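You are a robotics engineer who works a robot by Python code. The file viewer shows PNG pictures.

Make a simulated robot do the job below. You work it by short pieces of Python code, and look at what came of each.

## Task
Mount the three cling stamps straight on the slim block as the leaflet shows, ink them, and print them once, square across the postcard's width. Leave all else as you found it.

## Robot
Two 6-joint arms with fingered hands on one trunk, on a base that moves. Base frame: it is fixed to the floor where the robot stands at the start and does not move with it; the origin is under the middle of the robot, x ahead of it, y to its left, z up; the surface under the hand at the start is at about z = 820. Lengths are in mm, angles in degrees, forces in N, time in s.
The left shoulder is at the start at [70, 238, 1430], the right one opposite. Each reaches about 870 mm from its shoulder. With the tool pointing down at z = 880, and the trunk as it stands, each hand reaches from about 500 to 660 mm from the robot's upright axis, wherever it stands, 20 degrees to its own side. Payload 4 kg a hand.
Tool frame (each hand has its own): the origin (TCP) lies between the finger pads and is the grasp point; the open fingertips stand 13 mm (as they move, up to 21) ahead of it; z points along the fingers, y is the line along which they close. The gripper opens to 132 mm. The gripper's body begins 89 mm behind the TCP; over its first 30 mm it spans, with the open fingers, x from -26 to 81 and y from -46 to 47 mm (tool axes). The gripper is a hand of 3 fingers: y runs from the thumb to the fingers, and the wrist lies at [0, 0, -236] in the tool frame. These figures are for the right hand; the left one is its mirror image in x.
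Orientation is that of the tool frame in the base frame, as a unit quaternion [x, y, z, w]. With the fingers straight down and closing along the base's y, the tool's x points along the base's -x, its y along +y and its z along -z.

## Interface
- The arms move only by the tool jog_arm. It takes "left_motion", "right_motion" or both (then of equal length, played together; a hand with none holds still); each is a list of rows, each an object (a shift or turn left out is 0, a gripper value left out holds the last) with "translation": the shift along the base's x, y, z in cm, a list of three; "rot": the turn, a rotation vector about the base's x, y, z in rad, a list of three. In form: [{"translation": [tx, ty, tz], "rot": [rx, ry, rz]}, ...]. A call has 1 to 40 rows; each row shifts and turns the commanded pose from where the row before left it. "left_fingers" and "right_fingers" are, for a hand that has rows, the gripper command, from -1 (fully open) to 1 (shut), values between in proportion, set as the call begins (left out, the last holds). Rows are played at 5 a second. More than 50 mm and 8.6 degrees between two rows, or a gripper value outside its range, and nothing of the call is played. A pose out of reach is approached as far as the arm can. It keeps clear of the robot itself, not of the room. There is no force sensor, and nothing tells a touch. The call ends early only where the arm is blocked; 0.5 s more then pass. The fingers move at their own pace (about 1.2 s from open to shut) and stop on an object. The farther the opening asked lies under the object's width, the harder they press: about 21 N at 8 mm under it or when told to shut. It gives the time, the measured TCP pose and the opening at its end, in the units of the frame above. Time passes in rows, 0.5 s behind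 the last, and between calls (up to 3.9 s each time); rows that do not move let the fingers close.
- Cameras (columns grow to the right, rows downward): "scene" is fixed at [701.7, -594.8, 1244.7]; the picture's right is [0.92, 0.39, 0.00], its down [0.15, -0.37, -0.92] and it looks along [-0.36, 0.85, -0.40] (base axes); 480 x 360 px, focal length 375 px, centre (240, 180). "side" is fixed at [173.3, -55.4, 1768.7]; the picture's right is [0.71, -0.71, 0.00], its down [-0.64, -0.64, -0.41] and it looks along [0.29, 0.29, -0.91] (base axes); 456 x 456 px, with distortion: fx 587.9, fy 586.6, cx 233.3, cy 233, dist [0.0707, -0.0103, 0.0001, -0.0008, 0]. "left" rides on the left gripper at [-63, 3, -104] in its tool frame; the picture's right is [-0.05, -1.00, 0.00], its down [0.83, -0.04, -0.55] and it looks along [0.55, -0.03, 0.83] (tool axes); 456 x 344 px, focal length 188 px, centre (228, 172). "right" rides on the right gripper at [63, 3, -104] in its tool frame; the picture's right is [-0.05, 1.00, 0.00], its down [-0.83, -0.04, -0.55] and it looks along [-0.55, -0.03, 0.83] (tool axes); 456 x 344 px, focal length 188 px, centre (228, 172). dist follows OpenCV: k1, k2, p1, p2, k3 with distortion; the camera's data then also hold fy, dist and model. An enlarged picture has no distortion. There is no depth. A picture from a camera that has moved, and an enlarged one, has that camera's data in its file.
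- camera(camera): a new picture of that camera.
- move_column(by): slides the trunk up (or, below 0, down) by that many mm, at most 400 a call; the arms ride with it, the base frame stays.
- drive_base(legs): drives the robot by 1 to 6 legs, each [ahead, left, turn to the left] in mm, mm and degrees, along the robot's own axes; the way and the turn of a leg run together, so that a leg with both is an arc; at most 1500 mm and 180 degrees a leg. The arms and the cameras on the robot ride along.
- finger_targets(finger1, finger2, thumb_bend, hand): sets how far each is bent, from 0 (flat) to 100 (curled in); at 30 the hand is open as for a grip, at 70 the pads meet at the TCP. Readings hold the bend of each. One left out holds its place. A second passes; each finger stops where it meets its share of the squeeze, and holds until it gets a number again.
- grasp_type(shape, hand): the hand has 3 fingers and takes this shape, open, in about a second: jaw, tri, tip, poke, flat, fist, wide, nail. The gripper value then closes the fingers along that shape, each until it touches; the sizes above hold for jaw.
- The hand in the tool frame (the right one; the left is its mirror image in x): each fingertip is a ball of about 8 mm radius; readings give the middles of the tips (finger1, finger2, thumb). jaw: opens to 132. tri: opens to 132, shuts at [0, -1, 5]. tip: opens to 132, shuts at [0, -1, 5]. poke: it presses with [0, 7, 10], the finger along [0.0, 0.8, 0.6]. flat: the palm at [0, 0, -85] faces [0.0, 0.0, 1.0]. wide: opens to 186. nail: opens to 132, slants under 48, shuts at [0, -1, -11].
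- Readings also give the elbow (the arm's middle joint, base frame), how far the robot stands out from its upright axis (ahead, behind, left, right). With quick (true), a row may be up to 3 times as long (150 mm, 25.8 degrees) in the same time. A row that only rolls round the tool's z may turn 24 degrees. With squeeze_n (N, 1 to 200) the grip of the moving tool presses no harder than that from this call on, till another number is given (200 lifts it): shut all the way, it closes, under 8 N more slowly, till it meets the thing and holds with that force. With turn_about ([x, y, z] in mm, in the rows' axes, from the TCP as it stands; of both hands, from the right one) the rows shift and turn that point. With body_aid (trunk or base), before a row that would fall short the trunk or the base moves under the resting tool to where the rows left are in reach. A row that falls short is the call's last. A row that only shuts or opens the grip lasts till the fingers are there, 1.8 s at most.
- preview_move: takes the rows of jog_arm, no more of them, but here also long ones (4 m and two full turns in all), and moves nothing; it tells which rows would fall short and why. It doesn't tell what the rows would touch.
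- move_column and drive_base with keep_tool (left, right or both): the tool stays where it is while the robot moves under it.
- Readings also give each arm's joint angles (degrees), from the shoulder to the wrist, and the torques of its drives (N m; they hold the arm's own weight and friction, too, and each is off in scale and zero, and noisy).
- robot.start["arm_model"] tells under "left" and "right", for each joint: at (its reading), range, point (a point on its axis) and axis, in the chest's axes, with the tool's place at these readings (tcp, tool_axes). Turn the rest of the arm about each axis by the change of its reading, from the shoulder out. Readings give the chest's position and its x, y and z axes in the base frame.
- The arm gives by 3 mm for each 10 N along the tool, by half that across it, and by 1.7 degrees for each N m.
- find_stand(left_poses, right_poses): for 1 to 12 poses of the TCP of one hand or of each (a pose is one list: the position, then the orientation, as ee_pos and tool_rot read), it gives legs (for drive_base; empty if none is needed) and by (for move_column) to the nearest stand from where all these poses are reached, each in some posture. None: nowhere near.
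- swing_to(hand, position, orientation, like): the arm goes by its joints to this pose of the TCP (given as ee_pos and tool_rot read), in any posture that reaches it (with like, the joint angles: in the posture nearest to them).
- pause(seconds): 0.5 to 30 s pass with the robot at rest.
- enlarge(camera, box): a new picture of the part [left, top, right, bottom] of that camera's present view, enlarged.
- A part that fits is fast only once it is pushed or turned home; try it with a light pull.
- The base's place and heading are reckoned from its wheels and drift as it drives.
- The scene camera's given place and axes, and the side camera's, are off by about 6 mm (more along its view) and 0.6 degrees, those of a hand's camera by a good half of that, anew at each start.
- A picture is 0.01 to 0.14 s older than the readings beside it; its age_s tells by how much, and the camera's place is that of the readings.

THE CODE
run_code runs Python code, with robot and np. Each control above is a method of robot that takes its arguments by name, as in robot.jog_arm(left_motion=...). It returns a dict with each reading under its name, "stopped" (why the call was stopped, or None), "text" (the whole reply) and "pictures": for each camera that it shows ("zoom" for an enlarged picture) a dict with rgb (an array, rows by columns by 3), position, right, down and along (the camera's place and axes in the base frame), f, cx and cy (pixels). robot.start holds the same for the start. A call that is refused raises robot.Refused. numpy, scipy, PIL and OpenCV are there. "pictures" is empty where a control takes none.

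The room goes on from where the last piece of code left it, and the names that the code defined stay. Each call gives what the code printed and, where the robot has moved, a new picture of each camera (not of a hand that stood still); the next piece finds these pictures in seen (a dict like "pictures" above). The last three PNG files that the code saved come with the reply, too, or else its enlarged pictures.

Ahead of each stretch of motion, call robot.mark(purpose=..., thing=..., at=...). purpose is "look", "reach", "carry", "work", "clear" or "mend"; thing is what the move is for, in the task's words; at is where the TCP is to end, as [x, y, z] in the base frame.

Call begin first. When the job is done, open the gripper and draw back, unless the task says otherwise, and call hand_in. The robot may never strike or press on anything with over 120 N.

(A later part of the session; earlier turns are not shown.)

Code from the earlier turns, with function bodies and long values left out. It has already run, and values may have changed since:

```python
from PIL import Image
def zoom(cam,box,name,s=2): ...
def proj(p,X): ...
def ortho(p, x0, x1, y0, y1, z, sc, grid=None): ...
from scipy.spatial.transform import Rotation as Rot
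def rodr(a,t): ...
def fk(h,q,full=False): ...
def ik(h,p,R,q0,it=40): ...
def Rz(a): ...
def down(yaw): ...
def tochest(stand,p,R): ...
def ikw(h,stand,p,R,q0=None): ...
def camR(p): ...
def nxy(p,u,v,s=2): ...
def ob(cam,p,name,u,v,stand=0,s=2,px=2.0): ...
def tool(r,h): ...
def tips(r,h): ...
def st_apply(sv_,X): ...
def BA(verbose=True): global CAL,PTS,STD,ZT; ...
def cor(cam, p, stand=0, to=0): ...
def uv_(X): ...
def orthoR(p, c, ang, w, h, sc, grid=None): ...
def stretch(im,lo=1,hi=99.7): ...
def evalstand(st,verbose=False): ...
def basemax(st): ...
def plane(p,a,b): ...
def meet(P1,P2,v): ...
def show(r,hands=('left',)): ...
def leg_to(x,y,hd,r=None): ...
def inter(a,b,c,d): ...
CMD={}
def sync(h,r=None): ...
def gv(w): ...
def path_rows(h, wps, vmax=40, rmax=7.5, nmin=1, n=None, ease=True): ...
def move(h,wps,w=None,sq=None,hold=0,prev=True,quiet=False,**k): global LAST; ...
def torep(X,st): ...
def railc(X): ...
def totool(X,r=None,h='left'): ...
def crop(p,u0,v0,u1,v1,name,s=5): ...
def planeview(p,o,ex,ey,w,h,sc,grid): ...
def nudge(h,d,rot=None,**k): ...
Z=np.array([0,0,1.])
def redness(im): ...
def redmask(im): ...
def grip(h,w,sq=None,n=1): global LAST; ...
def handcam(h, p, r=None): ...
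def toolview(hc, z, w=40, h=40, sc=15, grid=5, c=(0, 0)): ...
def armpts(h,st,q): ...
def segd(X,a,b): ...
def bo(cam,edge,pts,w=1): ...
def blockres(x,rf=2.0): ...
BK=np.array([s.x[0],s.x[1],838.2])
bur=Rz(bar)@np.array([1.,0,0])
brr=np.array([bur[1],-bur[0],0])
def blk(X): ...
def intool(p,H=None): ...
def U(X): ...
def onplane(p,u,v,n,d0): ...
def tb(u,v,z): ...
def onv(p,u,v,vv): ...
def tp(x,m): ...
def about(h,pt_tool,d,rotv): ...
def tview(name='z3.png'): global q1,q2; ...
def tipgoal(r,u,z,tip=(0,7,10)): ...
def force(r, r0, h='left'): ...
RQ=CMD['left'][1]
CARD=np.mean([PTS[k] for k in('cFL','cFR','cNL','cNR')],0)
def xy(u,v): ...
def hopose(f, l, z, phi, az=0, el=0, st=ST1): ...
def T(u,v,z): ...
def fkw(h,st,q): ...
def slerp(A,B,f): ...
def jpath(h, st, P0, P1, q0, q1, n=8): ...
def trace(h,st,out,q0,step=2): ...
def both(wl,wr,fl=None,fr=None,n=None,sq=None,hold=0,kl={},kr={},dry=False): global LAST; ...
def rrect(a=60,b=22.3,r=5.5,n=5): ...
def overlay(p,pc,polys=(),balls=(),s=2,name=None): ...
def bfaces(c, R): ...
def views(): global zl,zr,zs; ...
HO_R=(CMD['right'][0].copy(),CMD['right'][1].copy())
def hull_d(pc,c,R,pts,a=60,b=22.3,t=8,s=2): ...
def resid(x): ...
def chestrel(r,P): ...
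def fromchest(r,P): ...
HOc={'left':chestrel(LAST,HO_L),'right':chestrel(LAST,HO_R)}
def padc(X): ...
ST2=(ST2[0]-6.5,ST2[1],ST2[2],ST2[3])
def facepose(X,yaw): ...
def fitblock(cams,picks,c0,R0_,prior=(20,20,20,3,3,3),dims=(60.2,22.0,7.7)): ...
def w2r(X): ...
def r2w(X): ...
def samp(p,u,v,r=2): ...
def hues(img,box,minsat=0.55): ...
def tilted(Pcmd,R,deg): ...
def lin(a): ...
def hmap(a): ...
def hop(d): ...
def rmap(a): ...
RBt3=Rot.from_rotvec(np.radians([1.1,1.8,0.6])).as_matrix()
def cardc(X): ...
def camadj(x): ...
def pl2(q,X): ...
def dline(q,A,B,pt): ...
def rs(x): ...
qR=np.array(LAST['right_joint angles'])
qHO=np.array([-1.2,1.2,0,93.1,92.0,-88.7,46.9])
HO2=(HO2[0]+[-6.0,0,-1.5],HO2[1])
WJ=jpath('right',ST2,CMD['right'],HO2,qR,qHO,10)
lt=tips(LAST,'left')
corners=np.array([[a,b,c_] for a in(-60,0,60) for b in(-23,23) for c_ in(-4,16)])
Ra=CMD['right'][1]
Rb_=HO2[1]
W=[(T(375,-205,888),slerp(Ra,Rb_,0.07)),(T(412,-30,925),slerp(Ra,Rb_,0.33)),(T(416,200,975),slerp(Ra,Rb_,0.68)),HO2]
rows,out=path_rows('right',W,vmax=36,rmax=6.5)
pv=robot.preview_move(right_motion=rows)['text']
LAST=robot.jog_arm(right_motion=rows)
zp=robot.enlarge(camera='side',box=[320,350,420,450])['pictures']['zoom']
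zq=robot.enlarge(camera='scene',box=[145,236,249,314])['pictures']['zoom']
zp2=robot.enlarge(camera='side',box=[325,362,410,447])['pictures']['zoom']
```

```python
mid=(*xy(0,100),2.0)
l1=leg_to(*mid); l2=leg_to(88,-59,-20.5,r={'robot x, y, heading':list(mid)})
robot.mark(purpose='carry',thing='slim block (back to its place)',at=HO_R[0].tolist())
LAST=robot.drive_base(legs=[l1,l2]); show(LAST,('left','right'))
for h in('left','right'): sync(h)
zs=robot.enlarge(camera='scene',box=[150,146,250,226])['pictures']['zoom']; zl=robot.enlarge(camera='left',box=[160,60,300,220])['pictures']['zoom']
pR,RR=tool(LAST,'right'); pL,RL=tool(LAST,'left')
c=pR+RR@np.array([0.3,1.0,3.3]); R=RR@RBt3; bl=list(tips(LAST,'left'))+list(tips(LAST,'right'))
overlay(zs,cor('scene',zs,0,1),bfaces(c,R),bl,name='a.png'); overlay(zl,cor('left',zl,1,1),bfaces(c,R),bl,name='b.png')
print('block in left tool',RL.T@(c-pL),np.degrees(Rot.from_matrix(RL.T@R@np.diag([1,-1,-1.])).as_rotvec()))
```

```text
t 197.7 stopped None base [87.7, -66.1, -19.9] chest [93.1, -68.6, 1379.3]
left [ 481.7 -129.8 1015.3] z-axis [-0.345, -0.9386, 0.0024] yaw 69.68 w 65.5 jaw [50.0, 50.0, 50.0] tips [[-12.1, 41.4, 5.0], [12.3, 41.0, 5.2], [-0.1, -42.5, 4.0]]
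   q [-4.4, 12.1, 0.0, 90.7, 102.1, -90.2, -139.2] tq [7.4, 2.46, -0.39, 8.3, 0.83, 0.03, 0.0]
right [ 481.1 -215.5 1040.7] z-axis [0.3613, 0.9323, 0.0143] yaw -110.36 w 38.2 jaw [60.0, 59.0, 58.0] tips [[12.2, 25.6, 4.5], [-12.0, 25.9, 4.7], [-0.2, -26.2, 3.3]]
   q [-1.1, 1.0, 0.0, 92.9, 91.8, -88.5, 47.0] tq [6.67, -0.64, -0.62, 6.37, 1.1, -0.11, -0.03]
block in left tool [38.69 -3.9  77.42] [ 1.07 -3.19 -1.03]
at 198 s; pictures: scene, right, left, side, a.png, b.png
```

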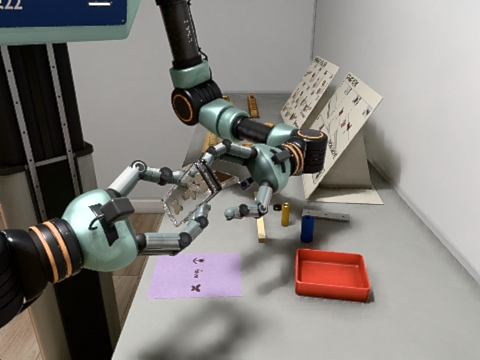

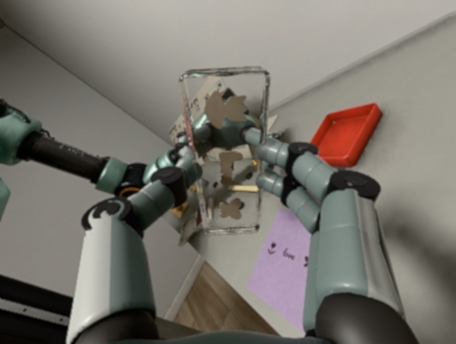

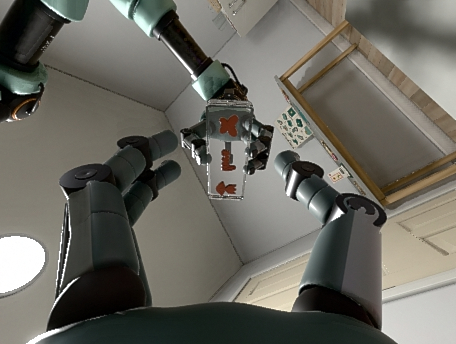

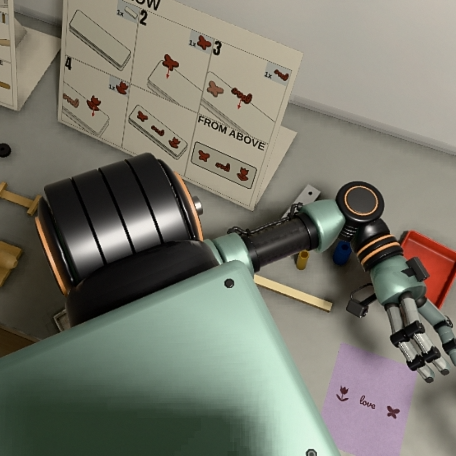

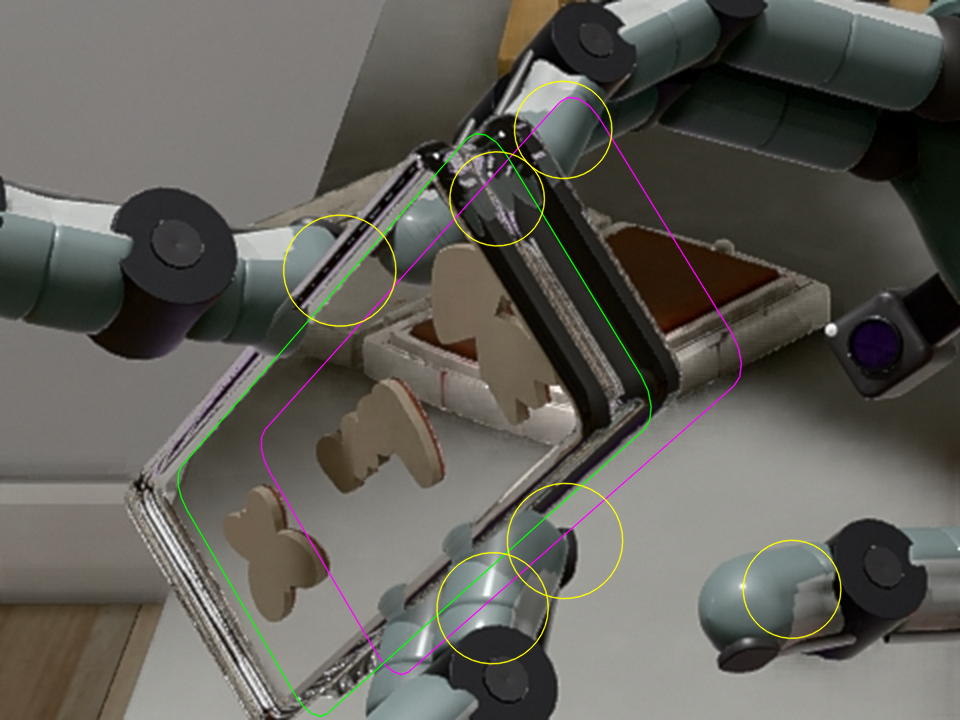

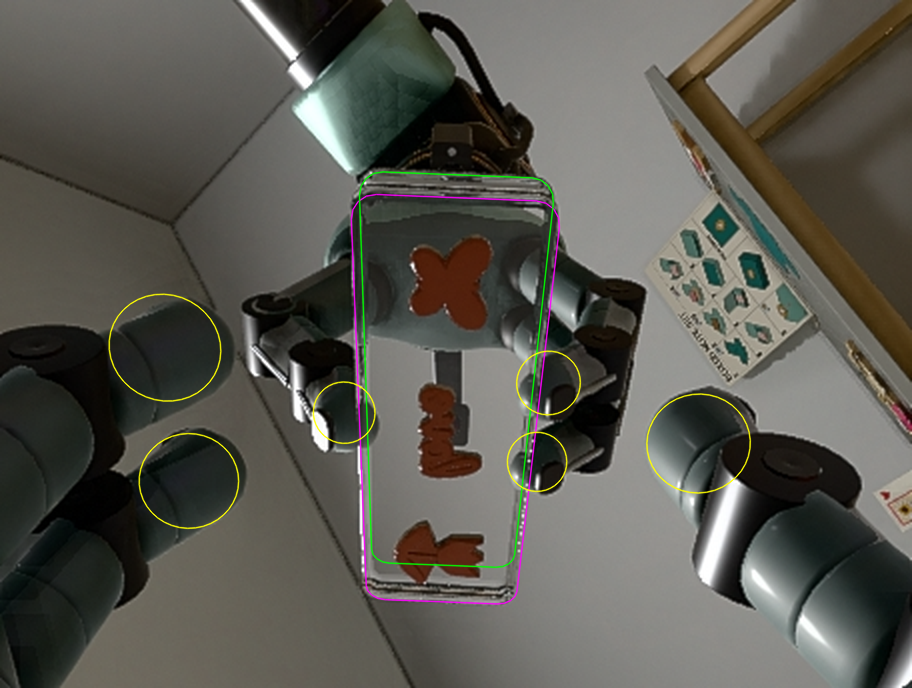

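```python
pc,Rcm=CMD['left']
tgt=(pc+Rcm@np.array([1.0,-1.8,70.0]),Rcm@Rot.from_rotvec(np.radians([0.5,-2.2,-0.5])).as_matrix())
robot.mark(purpose='reach',thing='slim block',at=tgt[0].tolist())
rows,out=path_rows('left',[tgt],vmax=12); pv=robot.preview_move(left_motion=rows)['text']; assert 'every row is in reach' in pv
LAST=robot.jog_arm(left_motion=rows); CMD['left']=out[-1]; show(LAST,('left','right'))
pR,RR=tool(LAST,'right'); pL,RL=tool(LAST,'left')
print('left tips in right tool',(tips(LAST,'left')-pR)@RR)
zl=zoom('left',[140,90,320,260],'a.png'); zr=zoom('right',[118,20,338,250],'b.png'); zs=zoom('scene',[132,148,252,238],'c.png')
```

```text
t 199.6 stopped None base [87.7, -66.0, -19.9] chest [92.7, -68.3, 1379.3]
left [ 459.6 -195.9 1014.3] z-axis [-0.3613, -0.9321, -0.0257] yaw 70.28 w 65.5 jaw [50.0, 50.0, 50.0] tips [[-12.1, 41.4, 5.0], [12.3, 41.0, 5.2], [-0.1, -42.5, 4.0]]
   q [-3.7, 0.4, 0.0, 92.6, 88.9, -91.3, -136.2] tq [7.54, -0.5, -0.5, 8.72, 0.77, 0.0, 0.0]
right [ 480.9 -215.2 1040.7] z-axis [0.3613, 0.9323, 0.0143] yaw -110.36 w 38.3 jaw [60.0, 60.0, 58.0] tips [[11.8, 24.9, 5.0], [-12.6, 24.6, 4.7], [-0.2, -26.2, 3.3]]
   q [-1.0, 1.0, 0.0, 92.9, 91.8, -88.5, 47.0] tq [7.08, -0.57, -0.59, 6.01, 1.14, -0.1, -0.06]
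left tips in right tool [[-49.99 -41.44   4.69]
 [-25.59 -41.1    4.29]
 [-37.77  42.42   6.26]]
at 200 s; pictures: scene, left, side, a.png, b.png, c.png
```

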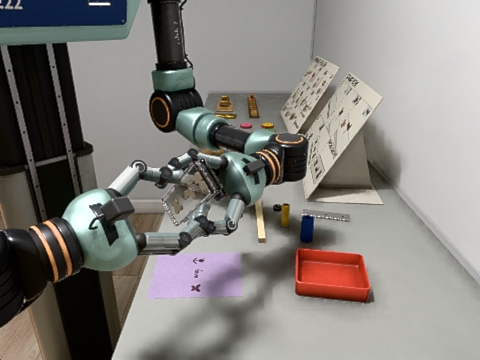

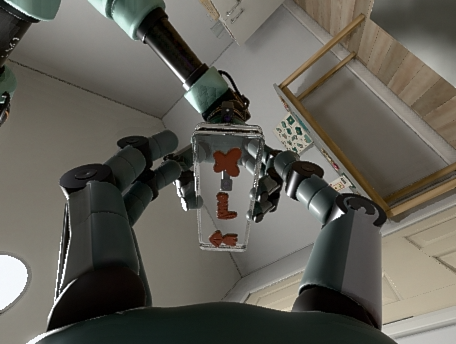

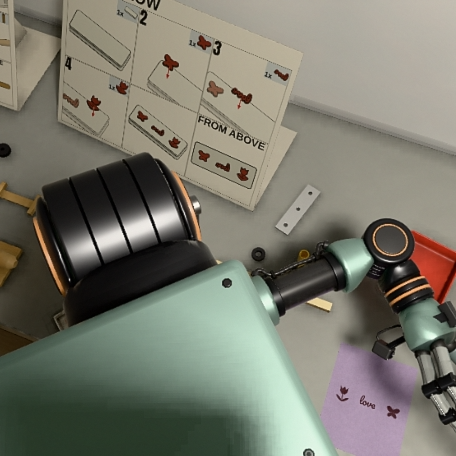

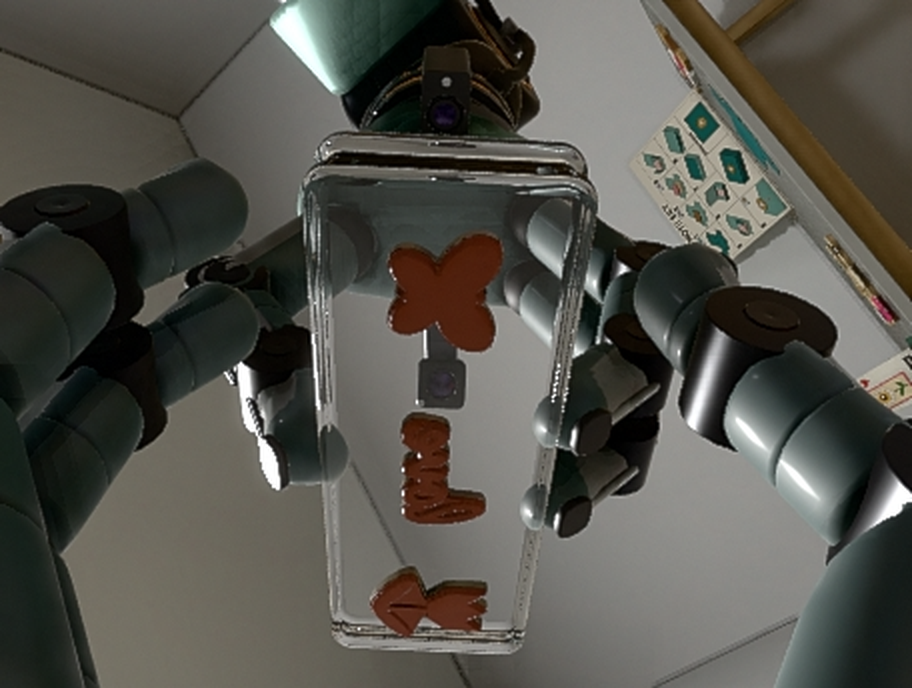

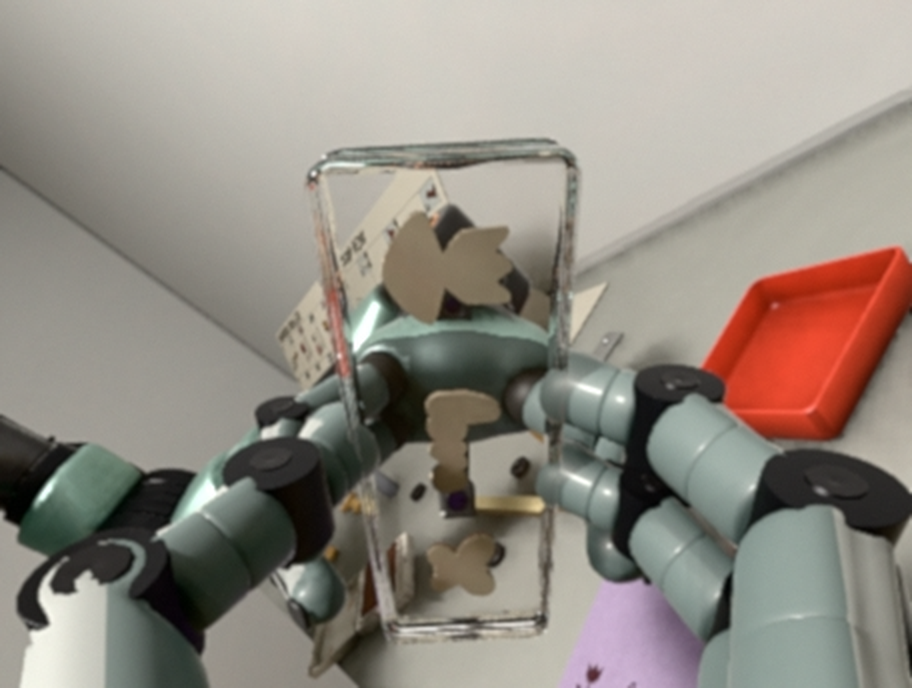

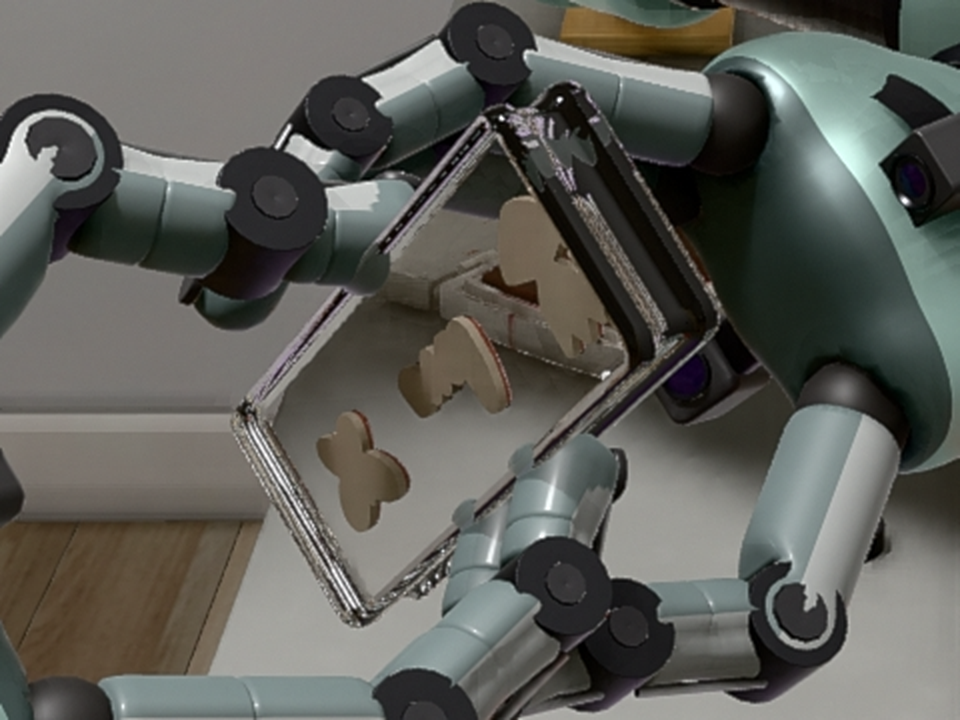

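```python
grip('left',0,sq=22,n=1)
pR,RR=tool(LAST,'right'); print('left tips in right tool',(tips(LAST,'left')-pR)@RR)
zl=zoom('left',[140,90,320,260],'a.png'); zs=zoom('scene',[132,148,252,238],'c.png')
```

```text
t 201.5 stopped None base [87.7, -66.0, -19.9] chest [92.6, -68.3, 1379.3]
left [ 459.5 -196.  1014.1] z-axis [-0.3623, -0.9318, -0.0231] yaw 70.08 w 37.5 jaw [59.0, 59.0, 59.0] tips [[-12.8, 26.7, 4.8], [12.2, 27.3, 5.0], [-0.1, -27.3, 3.7]]
   q [-3.6, 0.4, 0.0, 92.5, 89.0, -91.4, -136.2] tq [8.44, -0.69, -0.32, 8.27, 0.92, -0.25, -0.04]
   meas-cmd [ 0.09  0.19 -0.82]
left tips in right tool [[-51.53 -26.72   4.38]
 [-26.54 -27.46   4.01]
 [-38.54  27.21   5.46]]
at 202 s; pictures: scene, left, side, a.png, c.png
```

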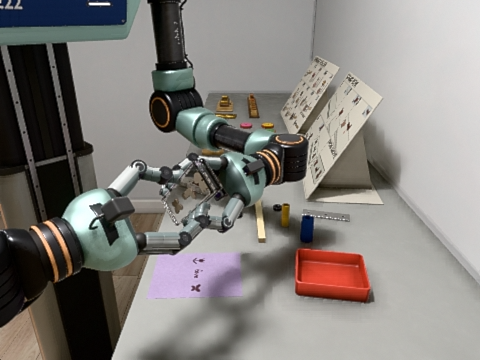

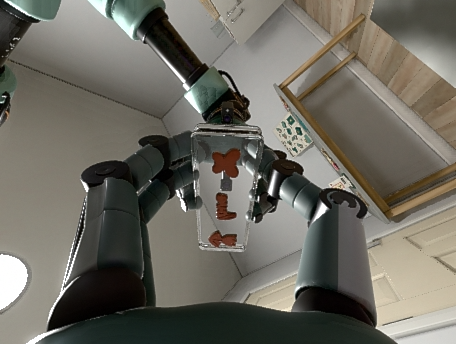

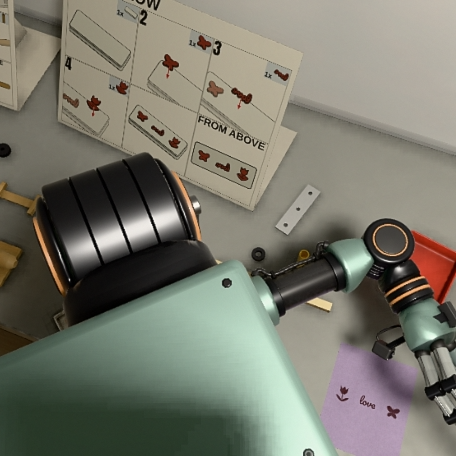

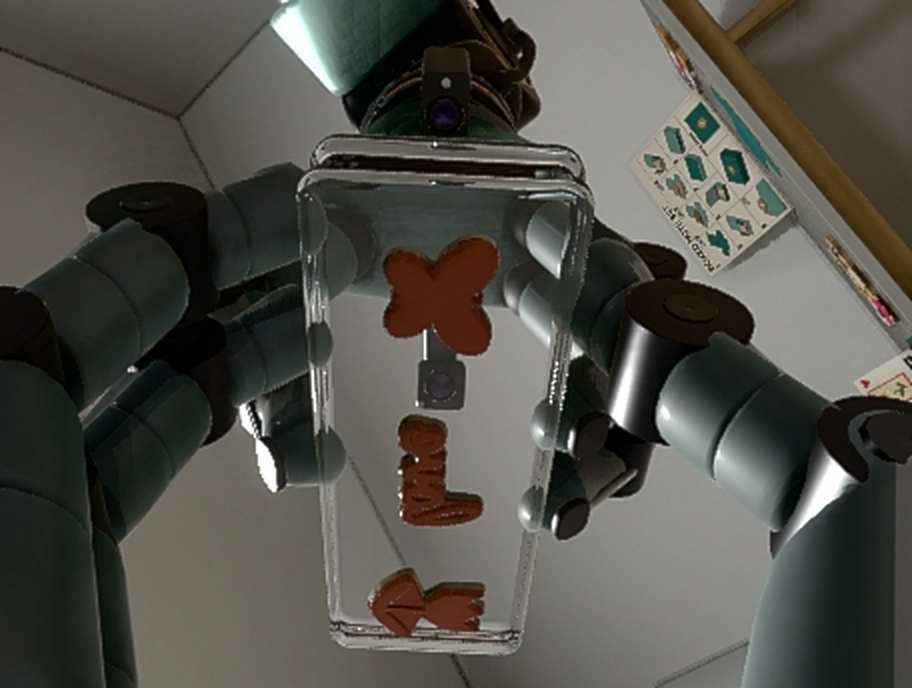

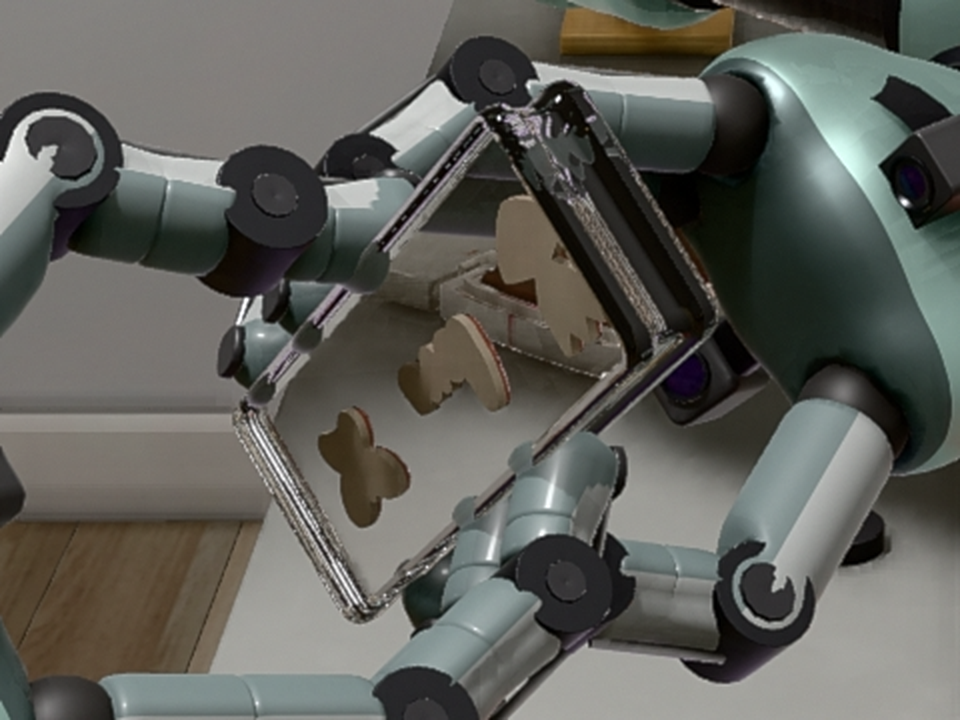

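```python
back=CMD['right'][0]-95*CMD['right'][1][:,2]
robot.mark(purpose='clear',thing='slim block (now in the left hand)',at=back.tolist())
rows,out=path_rows('right',[(back,CMD['right'][1])],vmax=20)
rows=[{'translation':[0,0,0]}]*3+rows
assert 'every row is in reach' in robot.preview_move(right_motion=rows)['text']
LAST=robot.jog_arm(right_motion=rows,right_fingers=-1); CMD['right']=out[-1]; show(LAST,('left','right'))
zl=zoom('left',[140,90,320,260],'a.png')
b3=np.array([87.7,-66.0,0]); TH3=-1.2
def w2r3(X): return Rz(-TH3)@(np.array(X,float)-b3)+b3
def r2w3(X): return Rz(TH3)@(np.array(X,float)-b3)+b3
ST3=(87.7,-66.0,-19.9,1379.3); qL=np.array(LAST['left_joint angles'])
RQ3=Rz(-TH3)@RQ
PT=BK+(-38.8+1.5+3)*brr+2*bur; PT[2]=836.0; u0,v0,z0=uv_(PT); print(u0,v0)
PL3=w2r3(PT)-np.array([-1.3,-1.0,0])
Ra=CMD['left'][1]
WL2=[(w2r3(T(505,-275,962)),slerp(RQ3,Ra,0.6)),(w2r3(T(650,-195,928)),slerp(RQ3,Ra,0.17)),(w2r3(T(u0-10,v0-48,z0+45)),RQ3),(PL3+[0,0,14],RQ3)]
rows,out=path_rows('left',WL2,vmax=28,rmax=5.5); trace('left',ST3,[(p,R) for p,R in out],qL,2)
rt=tips(LAST,'right'); cornersL=np.array([[a,b,c_] for a in(-22,40,99) for b in(-23,23) for c_ in(-6,14)])
print([round(min(np.linalg.norm(p+R@k-t) for k in cornersL for t in rt)) for p,R in out][:8],[round(min((p+R@k)[2] for k in cornersL)) for p,R in out])
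pv=robot.preview_move(left_motion=rows+[{'translation':[0,0,-1.4]}])['text']; print(len(rows),pv)
```

```text
t 205.5 stopped None base [87.7, -66.0, -19.9] chest [91.7, -69.7, 1380.0]
left [ 459.4 -196.  1014.1] z-axis [-0.3595, -0.9328, -0.0261] yaw 70.42 w 37.5 jaw [59.0, 59.0, 59.0] tips [[-12.8, 26.7, 4.8], [12.2, 27.3, 5.0], [-0.1, -27.3, 3.7]]
   q [-3.7, 0.5, 0.0, 92.6, 88.9, -91.3, -136.2] tq [8.55, -0.7, -0.37, 8.77, 1.04, -0.03, -0.06]
right [ 445.1 -304.3 1039. ] z-axis [0.3595, 0.933, 0.0147] yaw -110.22 w 131.6 jaw [29.0, 30.0, 31.0] tips [[12.3, 74.2, 5.5], [-12.2, 74.2, 6.5], [-0.1, -75.0, 4.0]]
   q [-1.5, 16.8, 0.0, 90.4, 107.7, -88.5, 44.0] tq [6.43, 2.85, -0.6, 5.36, 0.82, -0.19, -0.06]
756.6129984601945 -86.37276343129324
0 tcp [ 347. -359. 1015.] wr [ 512. -191. 1022.] cam [ 387. -251.  976.] el [ 281.   23. 1058.] tilt 88 [  -3.    0.    0.   92.   89.  -91. -136.] 0.0 23
2 tcp [ 373. -344. 1006.] wr [ 534. -175. 1035.] cam [ 413. -233.  977.] el [ 302.   39. 1060.] tilt 83 [  -2.    5.    0.   93.   88.  -91. -133.] 0.0 24
4 tcp [ 419. -318.  990.] wr [ 572. -151. 1058.] cam [ 459. -203.  981.] el [ 338.   63. 1067.] tilt 73 [  -0.   13.    0.   94.   86.  -90. -129.] 0.0 25
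6 tcp [ 463. -292.  975.] wr [ 604. -134. 1081.] cam [ 501. -177.  986.] el [ 370.   79. 1078.] tilt 63 [   2.   19.    0.   94.   82.  -90. -126.] 0.0 25
8 tcp [ 506. -267.  963.] wr [ 630. -123. 1103.] cam [ 539. -154.  993.] el [ 395.   89. 1089.] tilt 54 [   4.   24.    0.   93.   77.  -92. -123.] 0.0 23
10 tcp [ 547. -244.  953.] wr [ 651. -120. 1125.] cam [ 573. -135. 1002.] el [ 415.   90. 1099.] tilt 43 [   7.   26.    0.   93.   70.  -94. -121.] 0.0 21
12 tcp [ 586. -221.  945.] wr [ 667. -123. 1144.] cam [ 603. -121. 1012.] el [ 429.   83. 1106.] tilt 33 [  10.   27.    0.   91.   60.  -98. -120.] 0.0 17
14 tcp [ 625. -199.  936.] wr [ 680. -129. 1154.] cam [ 631. -109. 1018.] el [ 440.   72. 1110.] tilt 22 [  14.   27.    0.   89.   50. -101. -121.] 0.0 14
16 tcp [ 666. -175.  923.] wr [ 699. -133. 1153.] cam [ 662.  -97. 1016.] el [ 450.   60. 1115.] tilt 13 [  17.   27.    0.   84.   39. -101. -124.] 0.0 14
18 tcp [ 715. -151.  904.] wr [ 731. -130. 1138.] cam [ 703.  -82. 1003.] el [ 466.   43. 1125.] tilt 6 [  22.   27.    0.   74.   31.  -97. -129.] 0.0 18
20 tcp [ 748. -118.  880.] wr [ 748. -118. 1116.] cam [728. -58. 984.] el [ 474.   39. 1131.] tilt 0 [  24.   27.    0.   66.   25.  -92. -133.] 0.0 23
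22 tcp [758. -80. 855.] wr [ 758.  -80. 1091.] cam [738. -20. 959.] el [ 476.   59. 1135.] tilt 0 [  22.   30.    0.   61.   28.  -87. -136.] 0.0 28
23 tcp [758. -71. 850.] wr [ 758.  -71. 1086.] cam [738. -11. 954.] el [ 475.   64. 1135.] tilt 0 [  21.   31.    0.   61.   29.  -86. -136.] 0.0 29
min margin 13.610542911076536
[100, 106, 120, 141, 160, 173, 189, 205] [983, 979, 972, 963, 955, 947, 941, 934, 929, 924, 921, 918, 916, 914, 911, 908, 902, 895, 886, 877, 866, 853, 841, 836]
23 every row is in reach
left fingertips at the last pose, as now bent (base frame): [[697.0, 222.0, 830.0], [712.0, 203.0, 830.0], [747.0, 246.0, 831.0]]
at 205 s; pictures: scene, right, side, a.png
```

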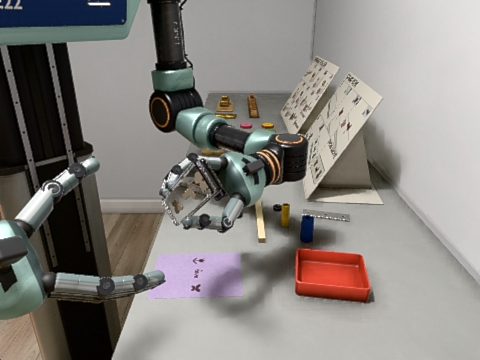

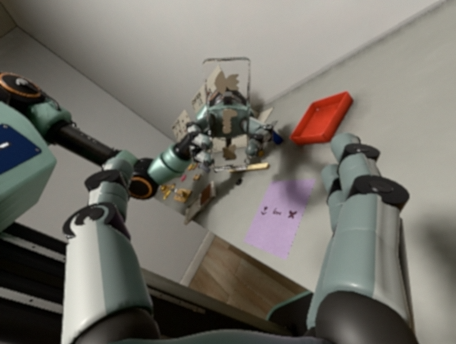

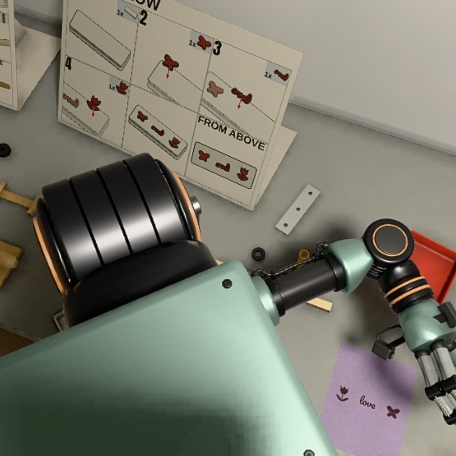

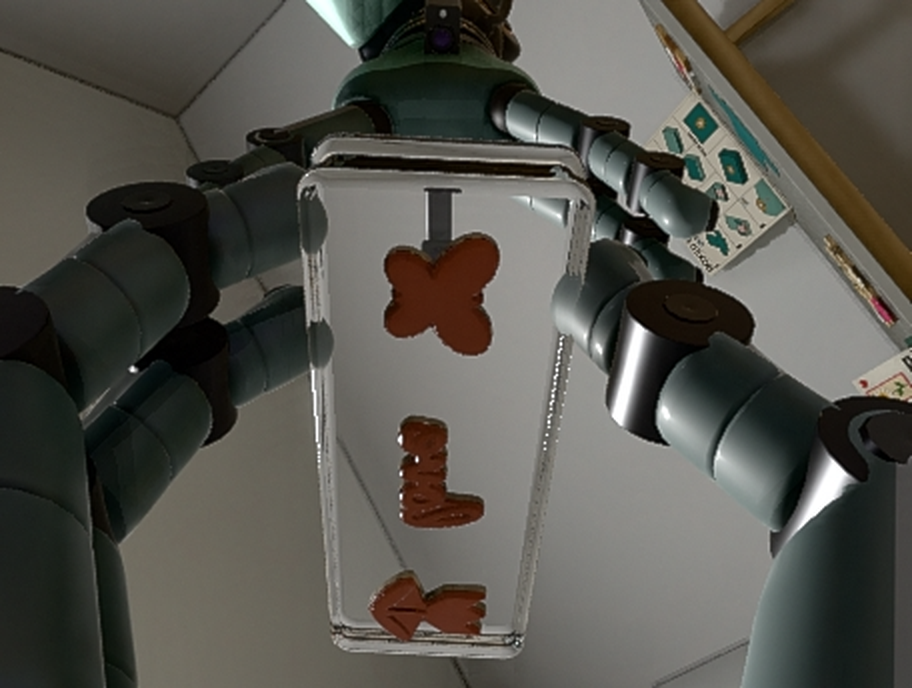

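```python
WL2=[(w2r3(T(505,-275,962)),slerp(RQ3,Ra,0.6)),(w2r3(T(650,-195,928)),slerp(RQ3,Ra,0.17)),(w2r3(T(u0-14,v0-55,z0+48)),RQ3),(w2r3(T(u0-2,v0-24,z0+22)),RQ3)]
rows,out=path_rows('left',WL2,vmax=28,rmax=5.5)
assert 'every row is in reach' in robot.preview_move(left_motion=rows)['text']
robot.mark(purpose='carry',thing='slim block (back to its place)',at=PL3.tolist())
LAST=robot.jog_arm(left_motion=rows); CMD['left']=out[-1]; show(LAST,('left',)); print(tool(LAST,'left')[0]-CMD['left'][0])
zs=robot.enlarge(camera='scene',box=[360,190,450,257])['pictures']['zoom']; zd=robot.enlarge(camera='side',box=[320,115,420,200])['pictures']['zoom']
pL,RL=tool(LAST,'left'); c=r2w3(pL+RL@np.array([39,0,4.7])); R=Rz(TH3)@RL@np.diag([1,-1,-1.]); bl=[r2w3(t) for t in tips(LAST,'left')]
old=[(BK+np.c_[rrect(),np.full(20,-16)]@np.array([brr,bur,Z]),(0,255,255))]
overlay(zs,cor('scene',zs,0,0),bfaces(c,R)+old,bl,name='a.png'); overlay(zd,cor('side',zd,0,0),bfaces(c,R)+old,bl,name='b.png'); zl=zoom('left',[140,90,320,260],'c.png')
```

```text
t 210.8 stopped None base [87.7, -66.0, -19.9] chest [93.1, -67.7, 1379.0]
left [732.5 205.  857.2] z-axis [-0.0009, 0.0027, -1.0] yaw 128.20 w 37.4 jaw [59.0, 59.0, 59.0] tips [[-12.8, 26.7, 4.8], [12.2, 27.3, 5.0], [-0.1, -27.3, 3.7]]
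   q [22.8, 28.5, 0.0, 62.5, 26.1, -88.2, -134.8] tq [15.33, 6.63, -0.49, 8.14, -0.03, -0.03, -0.02]
[-0.04 -0.53 -0.8 ]
at 211 s; pictures: scene, left, side, a.png, b.png, c.png
```

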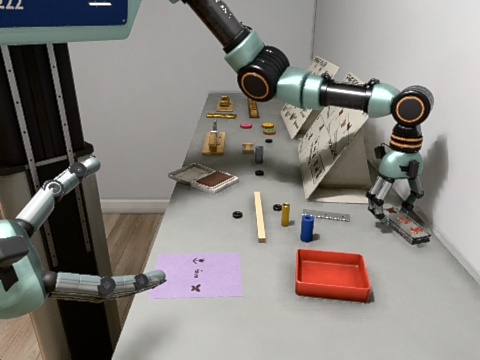

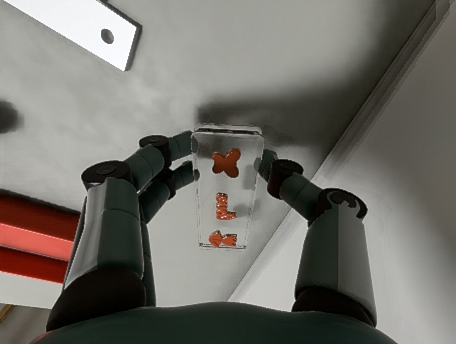

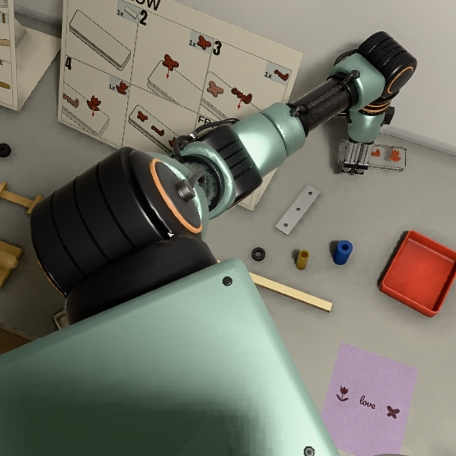

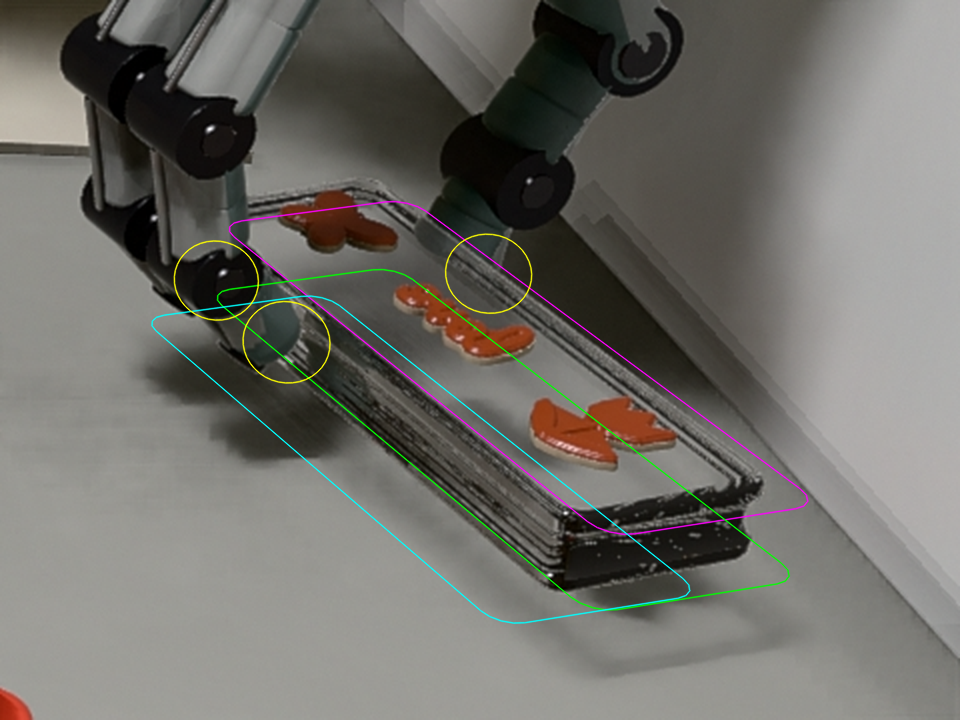

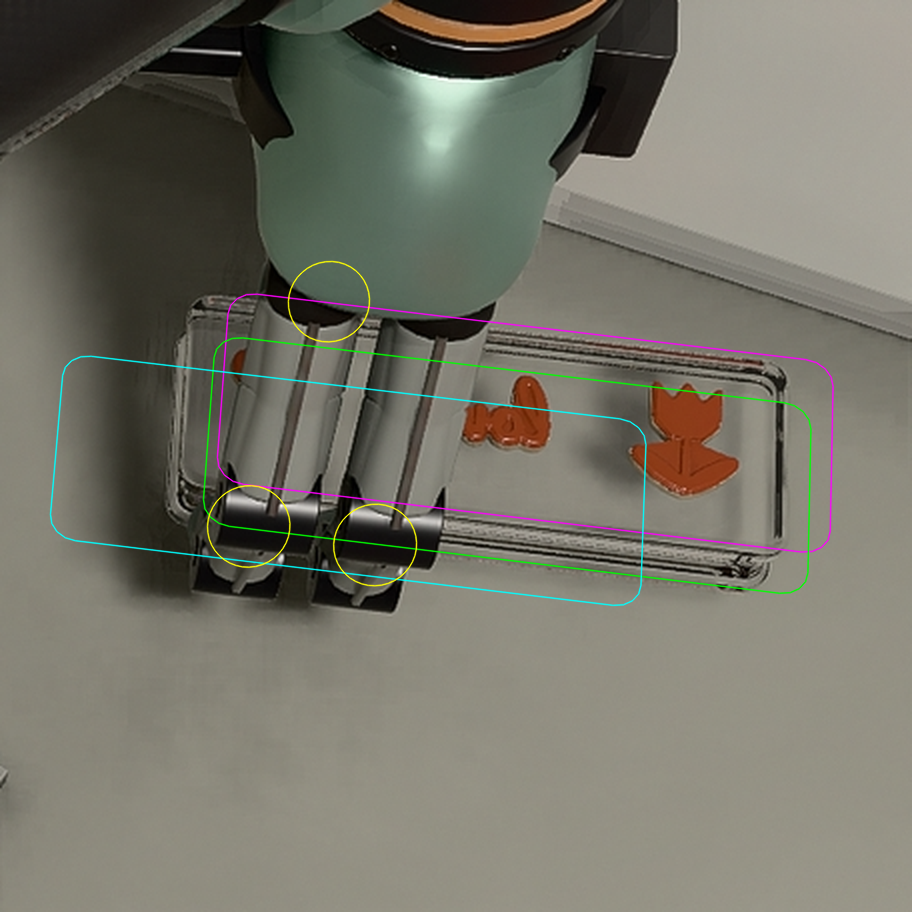

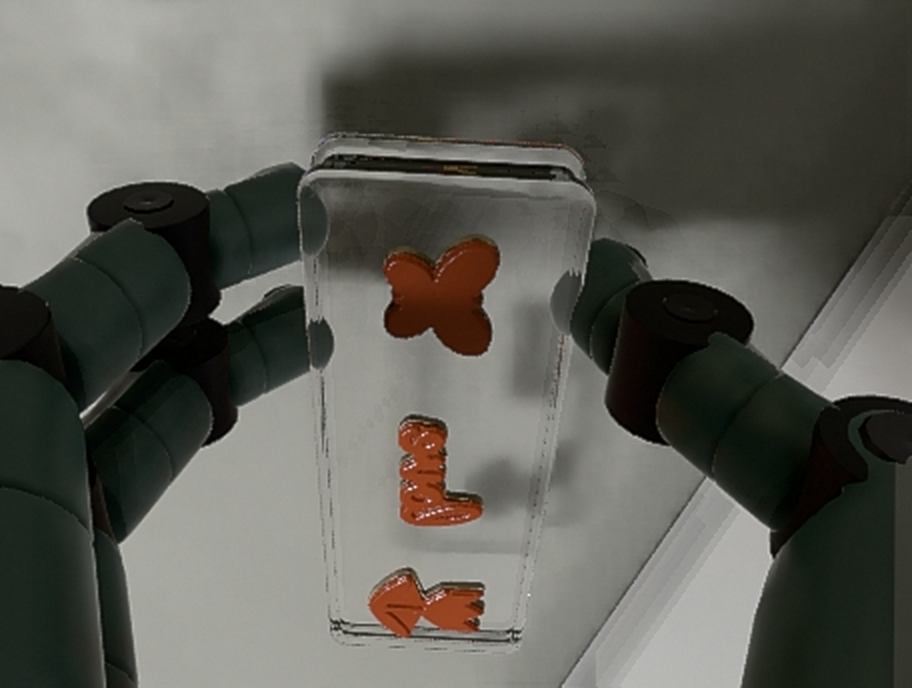

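```python
cams=[cor('scene',zs,0,0),cor('side',zd,0,0)]
picks=[[(260,193),(355,177),(420,212),(755,472),(750,550),(700,567),(570,590),(330,400),(540,578)],[(175,345),(166,490),(215,295),(500,327),(760,360),(790,390),(784,540),(500,560),(740,591)]]
c7,R7=fitblock(cams,picks,c,R); print(blk(c7),'heading',np.degrees(np.arctan2(R7[1,0],R7[0,0]))+90,'rise',np.degrees(R7[2,:2]))
b=blk(c7); d=-(b[0]-3)*brr-b[1]*bur
pc,Rcm=CMD['left']; P1=pc+d; P1[2]=836.0
robot.mark(purpose='carry',thing='slim block (back to its place)',at=P1.tolist())
R0=LAST
rows,out=path_rows('left',[(P1+7*Z,Rcm),(P1,Rcm)],vmax=4.5)
assert 'every row is in reach' in robot.preview_move(left_motion=rows)['text']
LAST=robot.jog_arm(left_motion=rows); CMD['left']=out[-1]; show(LAST,('left',)); print(tool(LAST,'left')[0]-CMD['left'][0],force(LAST,R0))
zs=zoom('scene',[350,190,440,257],'a.png'); zl=zoom('left',[140,90,320,260],'c.png')
```

```text
shift [-6.04  5.73  0.24] rot (block axes) [1.46 1.61 0.77] sd [0.15 0.17 0.17 0.48 0.18 0.23]
[-0.2  0.4 -1.1 -2.  -2.  -0.5  0.2  1.7  0.1 -0.4 -2.2  0.3  2.5  1.9  0.6 -1.  -1.   0. ]
[19.65 -7.54 14.43] heading 37.797387063401615 rise [-1.75  1.53]
t 212.9 stopped None base [87.7, -66.0, -19.9] chest [93.0, -67.7, 1379.0]
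left [728.4 222.8 834.5] z-axis [-0.0018, 0.0009, -1.0] yaw 128.20 w 37.4 jaw [59.0, 59.0, 59.0] tips [[-12.8, 26.7, 4.8], [12.2, 27.3, 5.0], [-0.1, -27.3, 3.7]]
   q [22.3, 29.3, 0.0, 58.1, 27.0, -83.8, -137.1] tq [15.43, 6.88, -0.29, 7.66, 0.05, 0.09, -0.05]
[-0.13 -0.56 -1.5 ] [-0.47 -0.08  0.86]
at 213 s; pictures: scene, left, side, a.png, c.png
```

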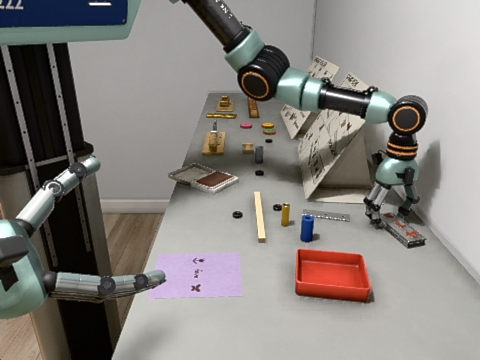

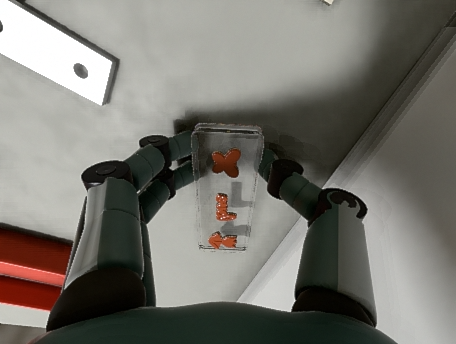

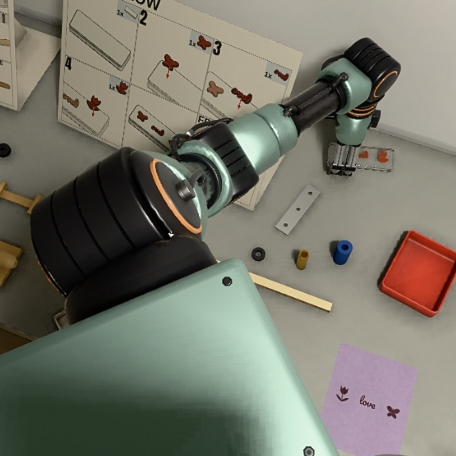

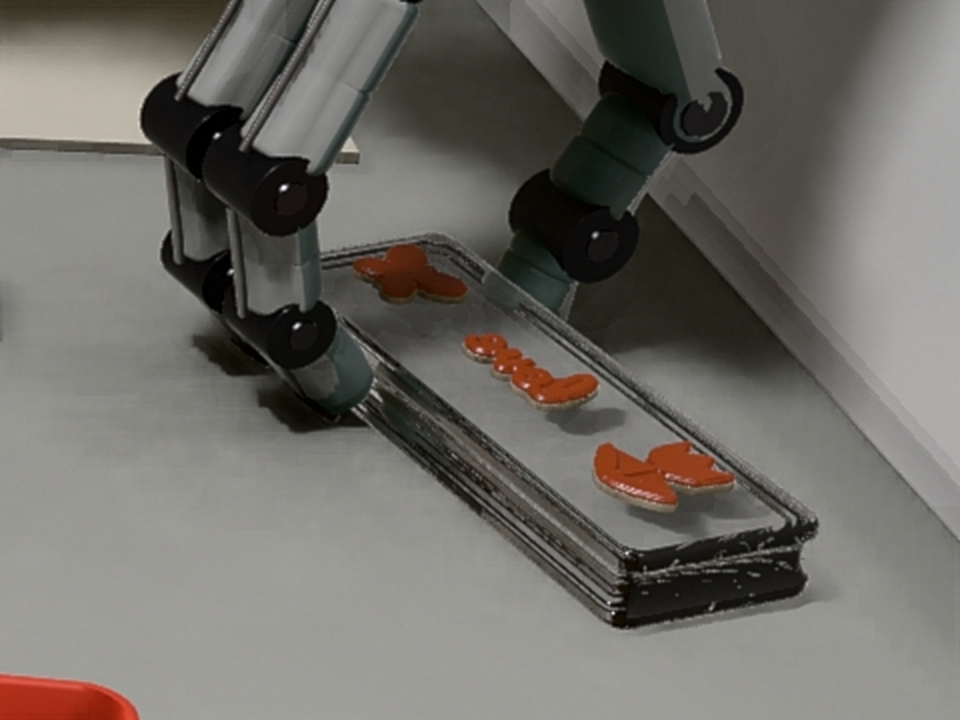

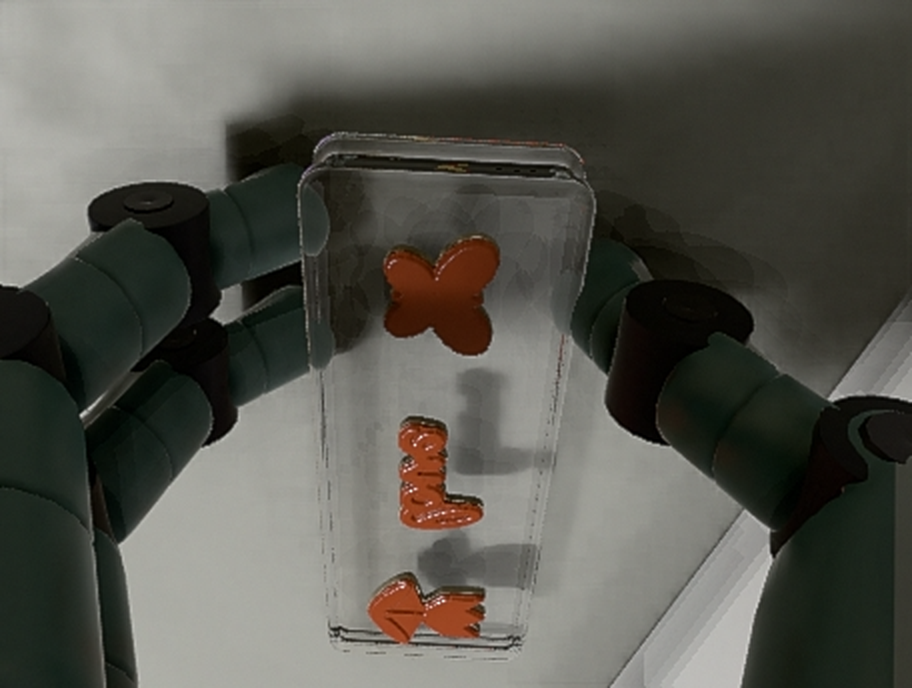

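```python
pc,Rcm=CMD['left']
robot.mark(purpose='clear',thing='slim block',at=(pc+30*Z).tolist())
rows=[{'translation':[0,0,0]}]*4+[{'translation':[0,0,d/10]} for d in (3,6,8,8,5)]
LAST=robot.jog_arm(left_motion=rows,left_fingers=gv(62)); CMD['left']=(pc+30*Z,Rcm); show(LAST,('left',))
zs=zoom('scene',[350,190,440,257],'a.png'); zl=zoom('left',[150,60,320,230],'b.png')
```

```text
t 216.1 stopped None base [87.7, -66.0, -19.9] chest [92.9, -67.8, 1379.0]
left [728.  223.9 867.1] z-axis [-0.0009, 0.0027, -1.0] yaw 128.20 w 61.8 jaw [51.0, 51.0, 51.0] tips [[-11.5, 39.1, 4.0], [11.9, 38.9, 5.4], [-0.8, -40.4, 4.4]]
   q [20.9, 31.4, 0.0, 64.9, 29.1, -89.0, -134.8] tq [14.77, 7.23, -0.34, 7.0, 0.04, -0.01, -0.12]
at 216 s; pictures: scene, left, side, a.png, b.png
```

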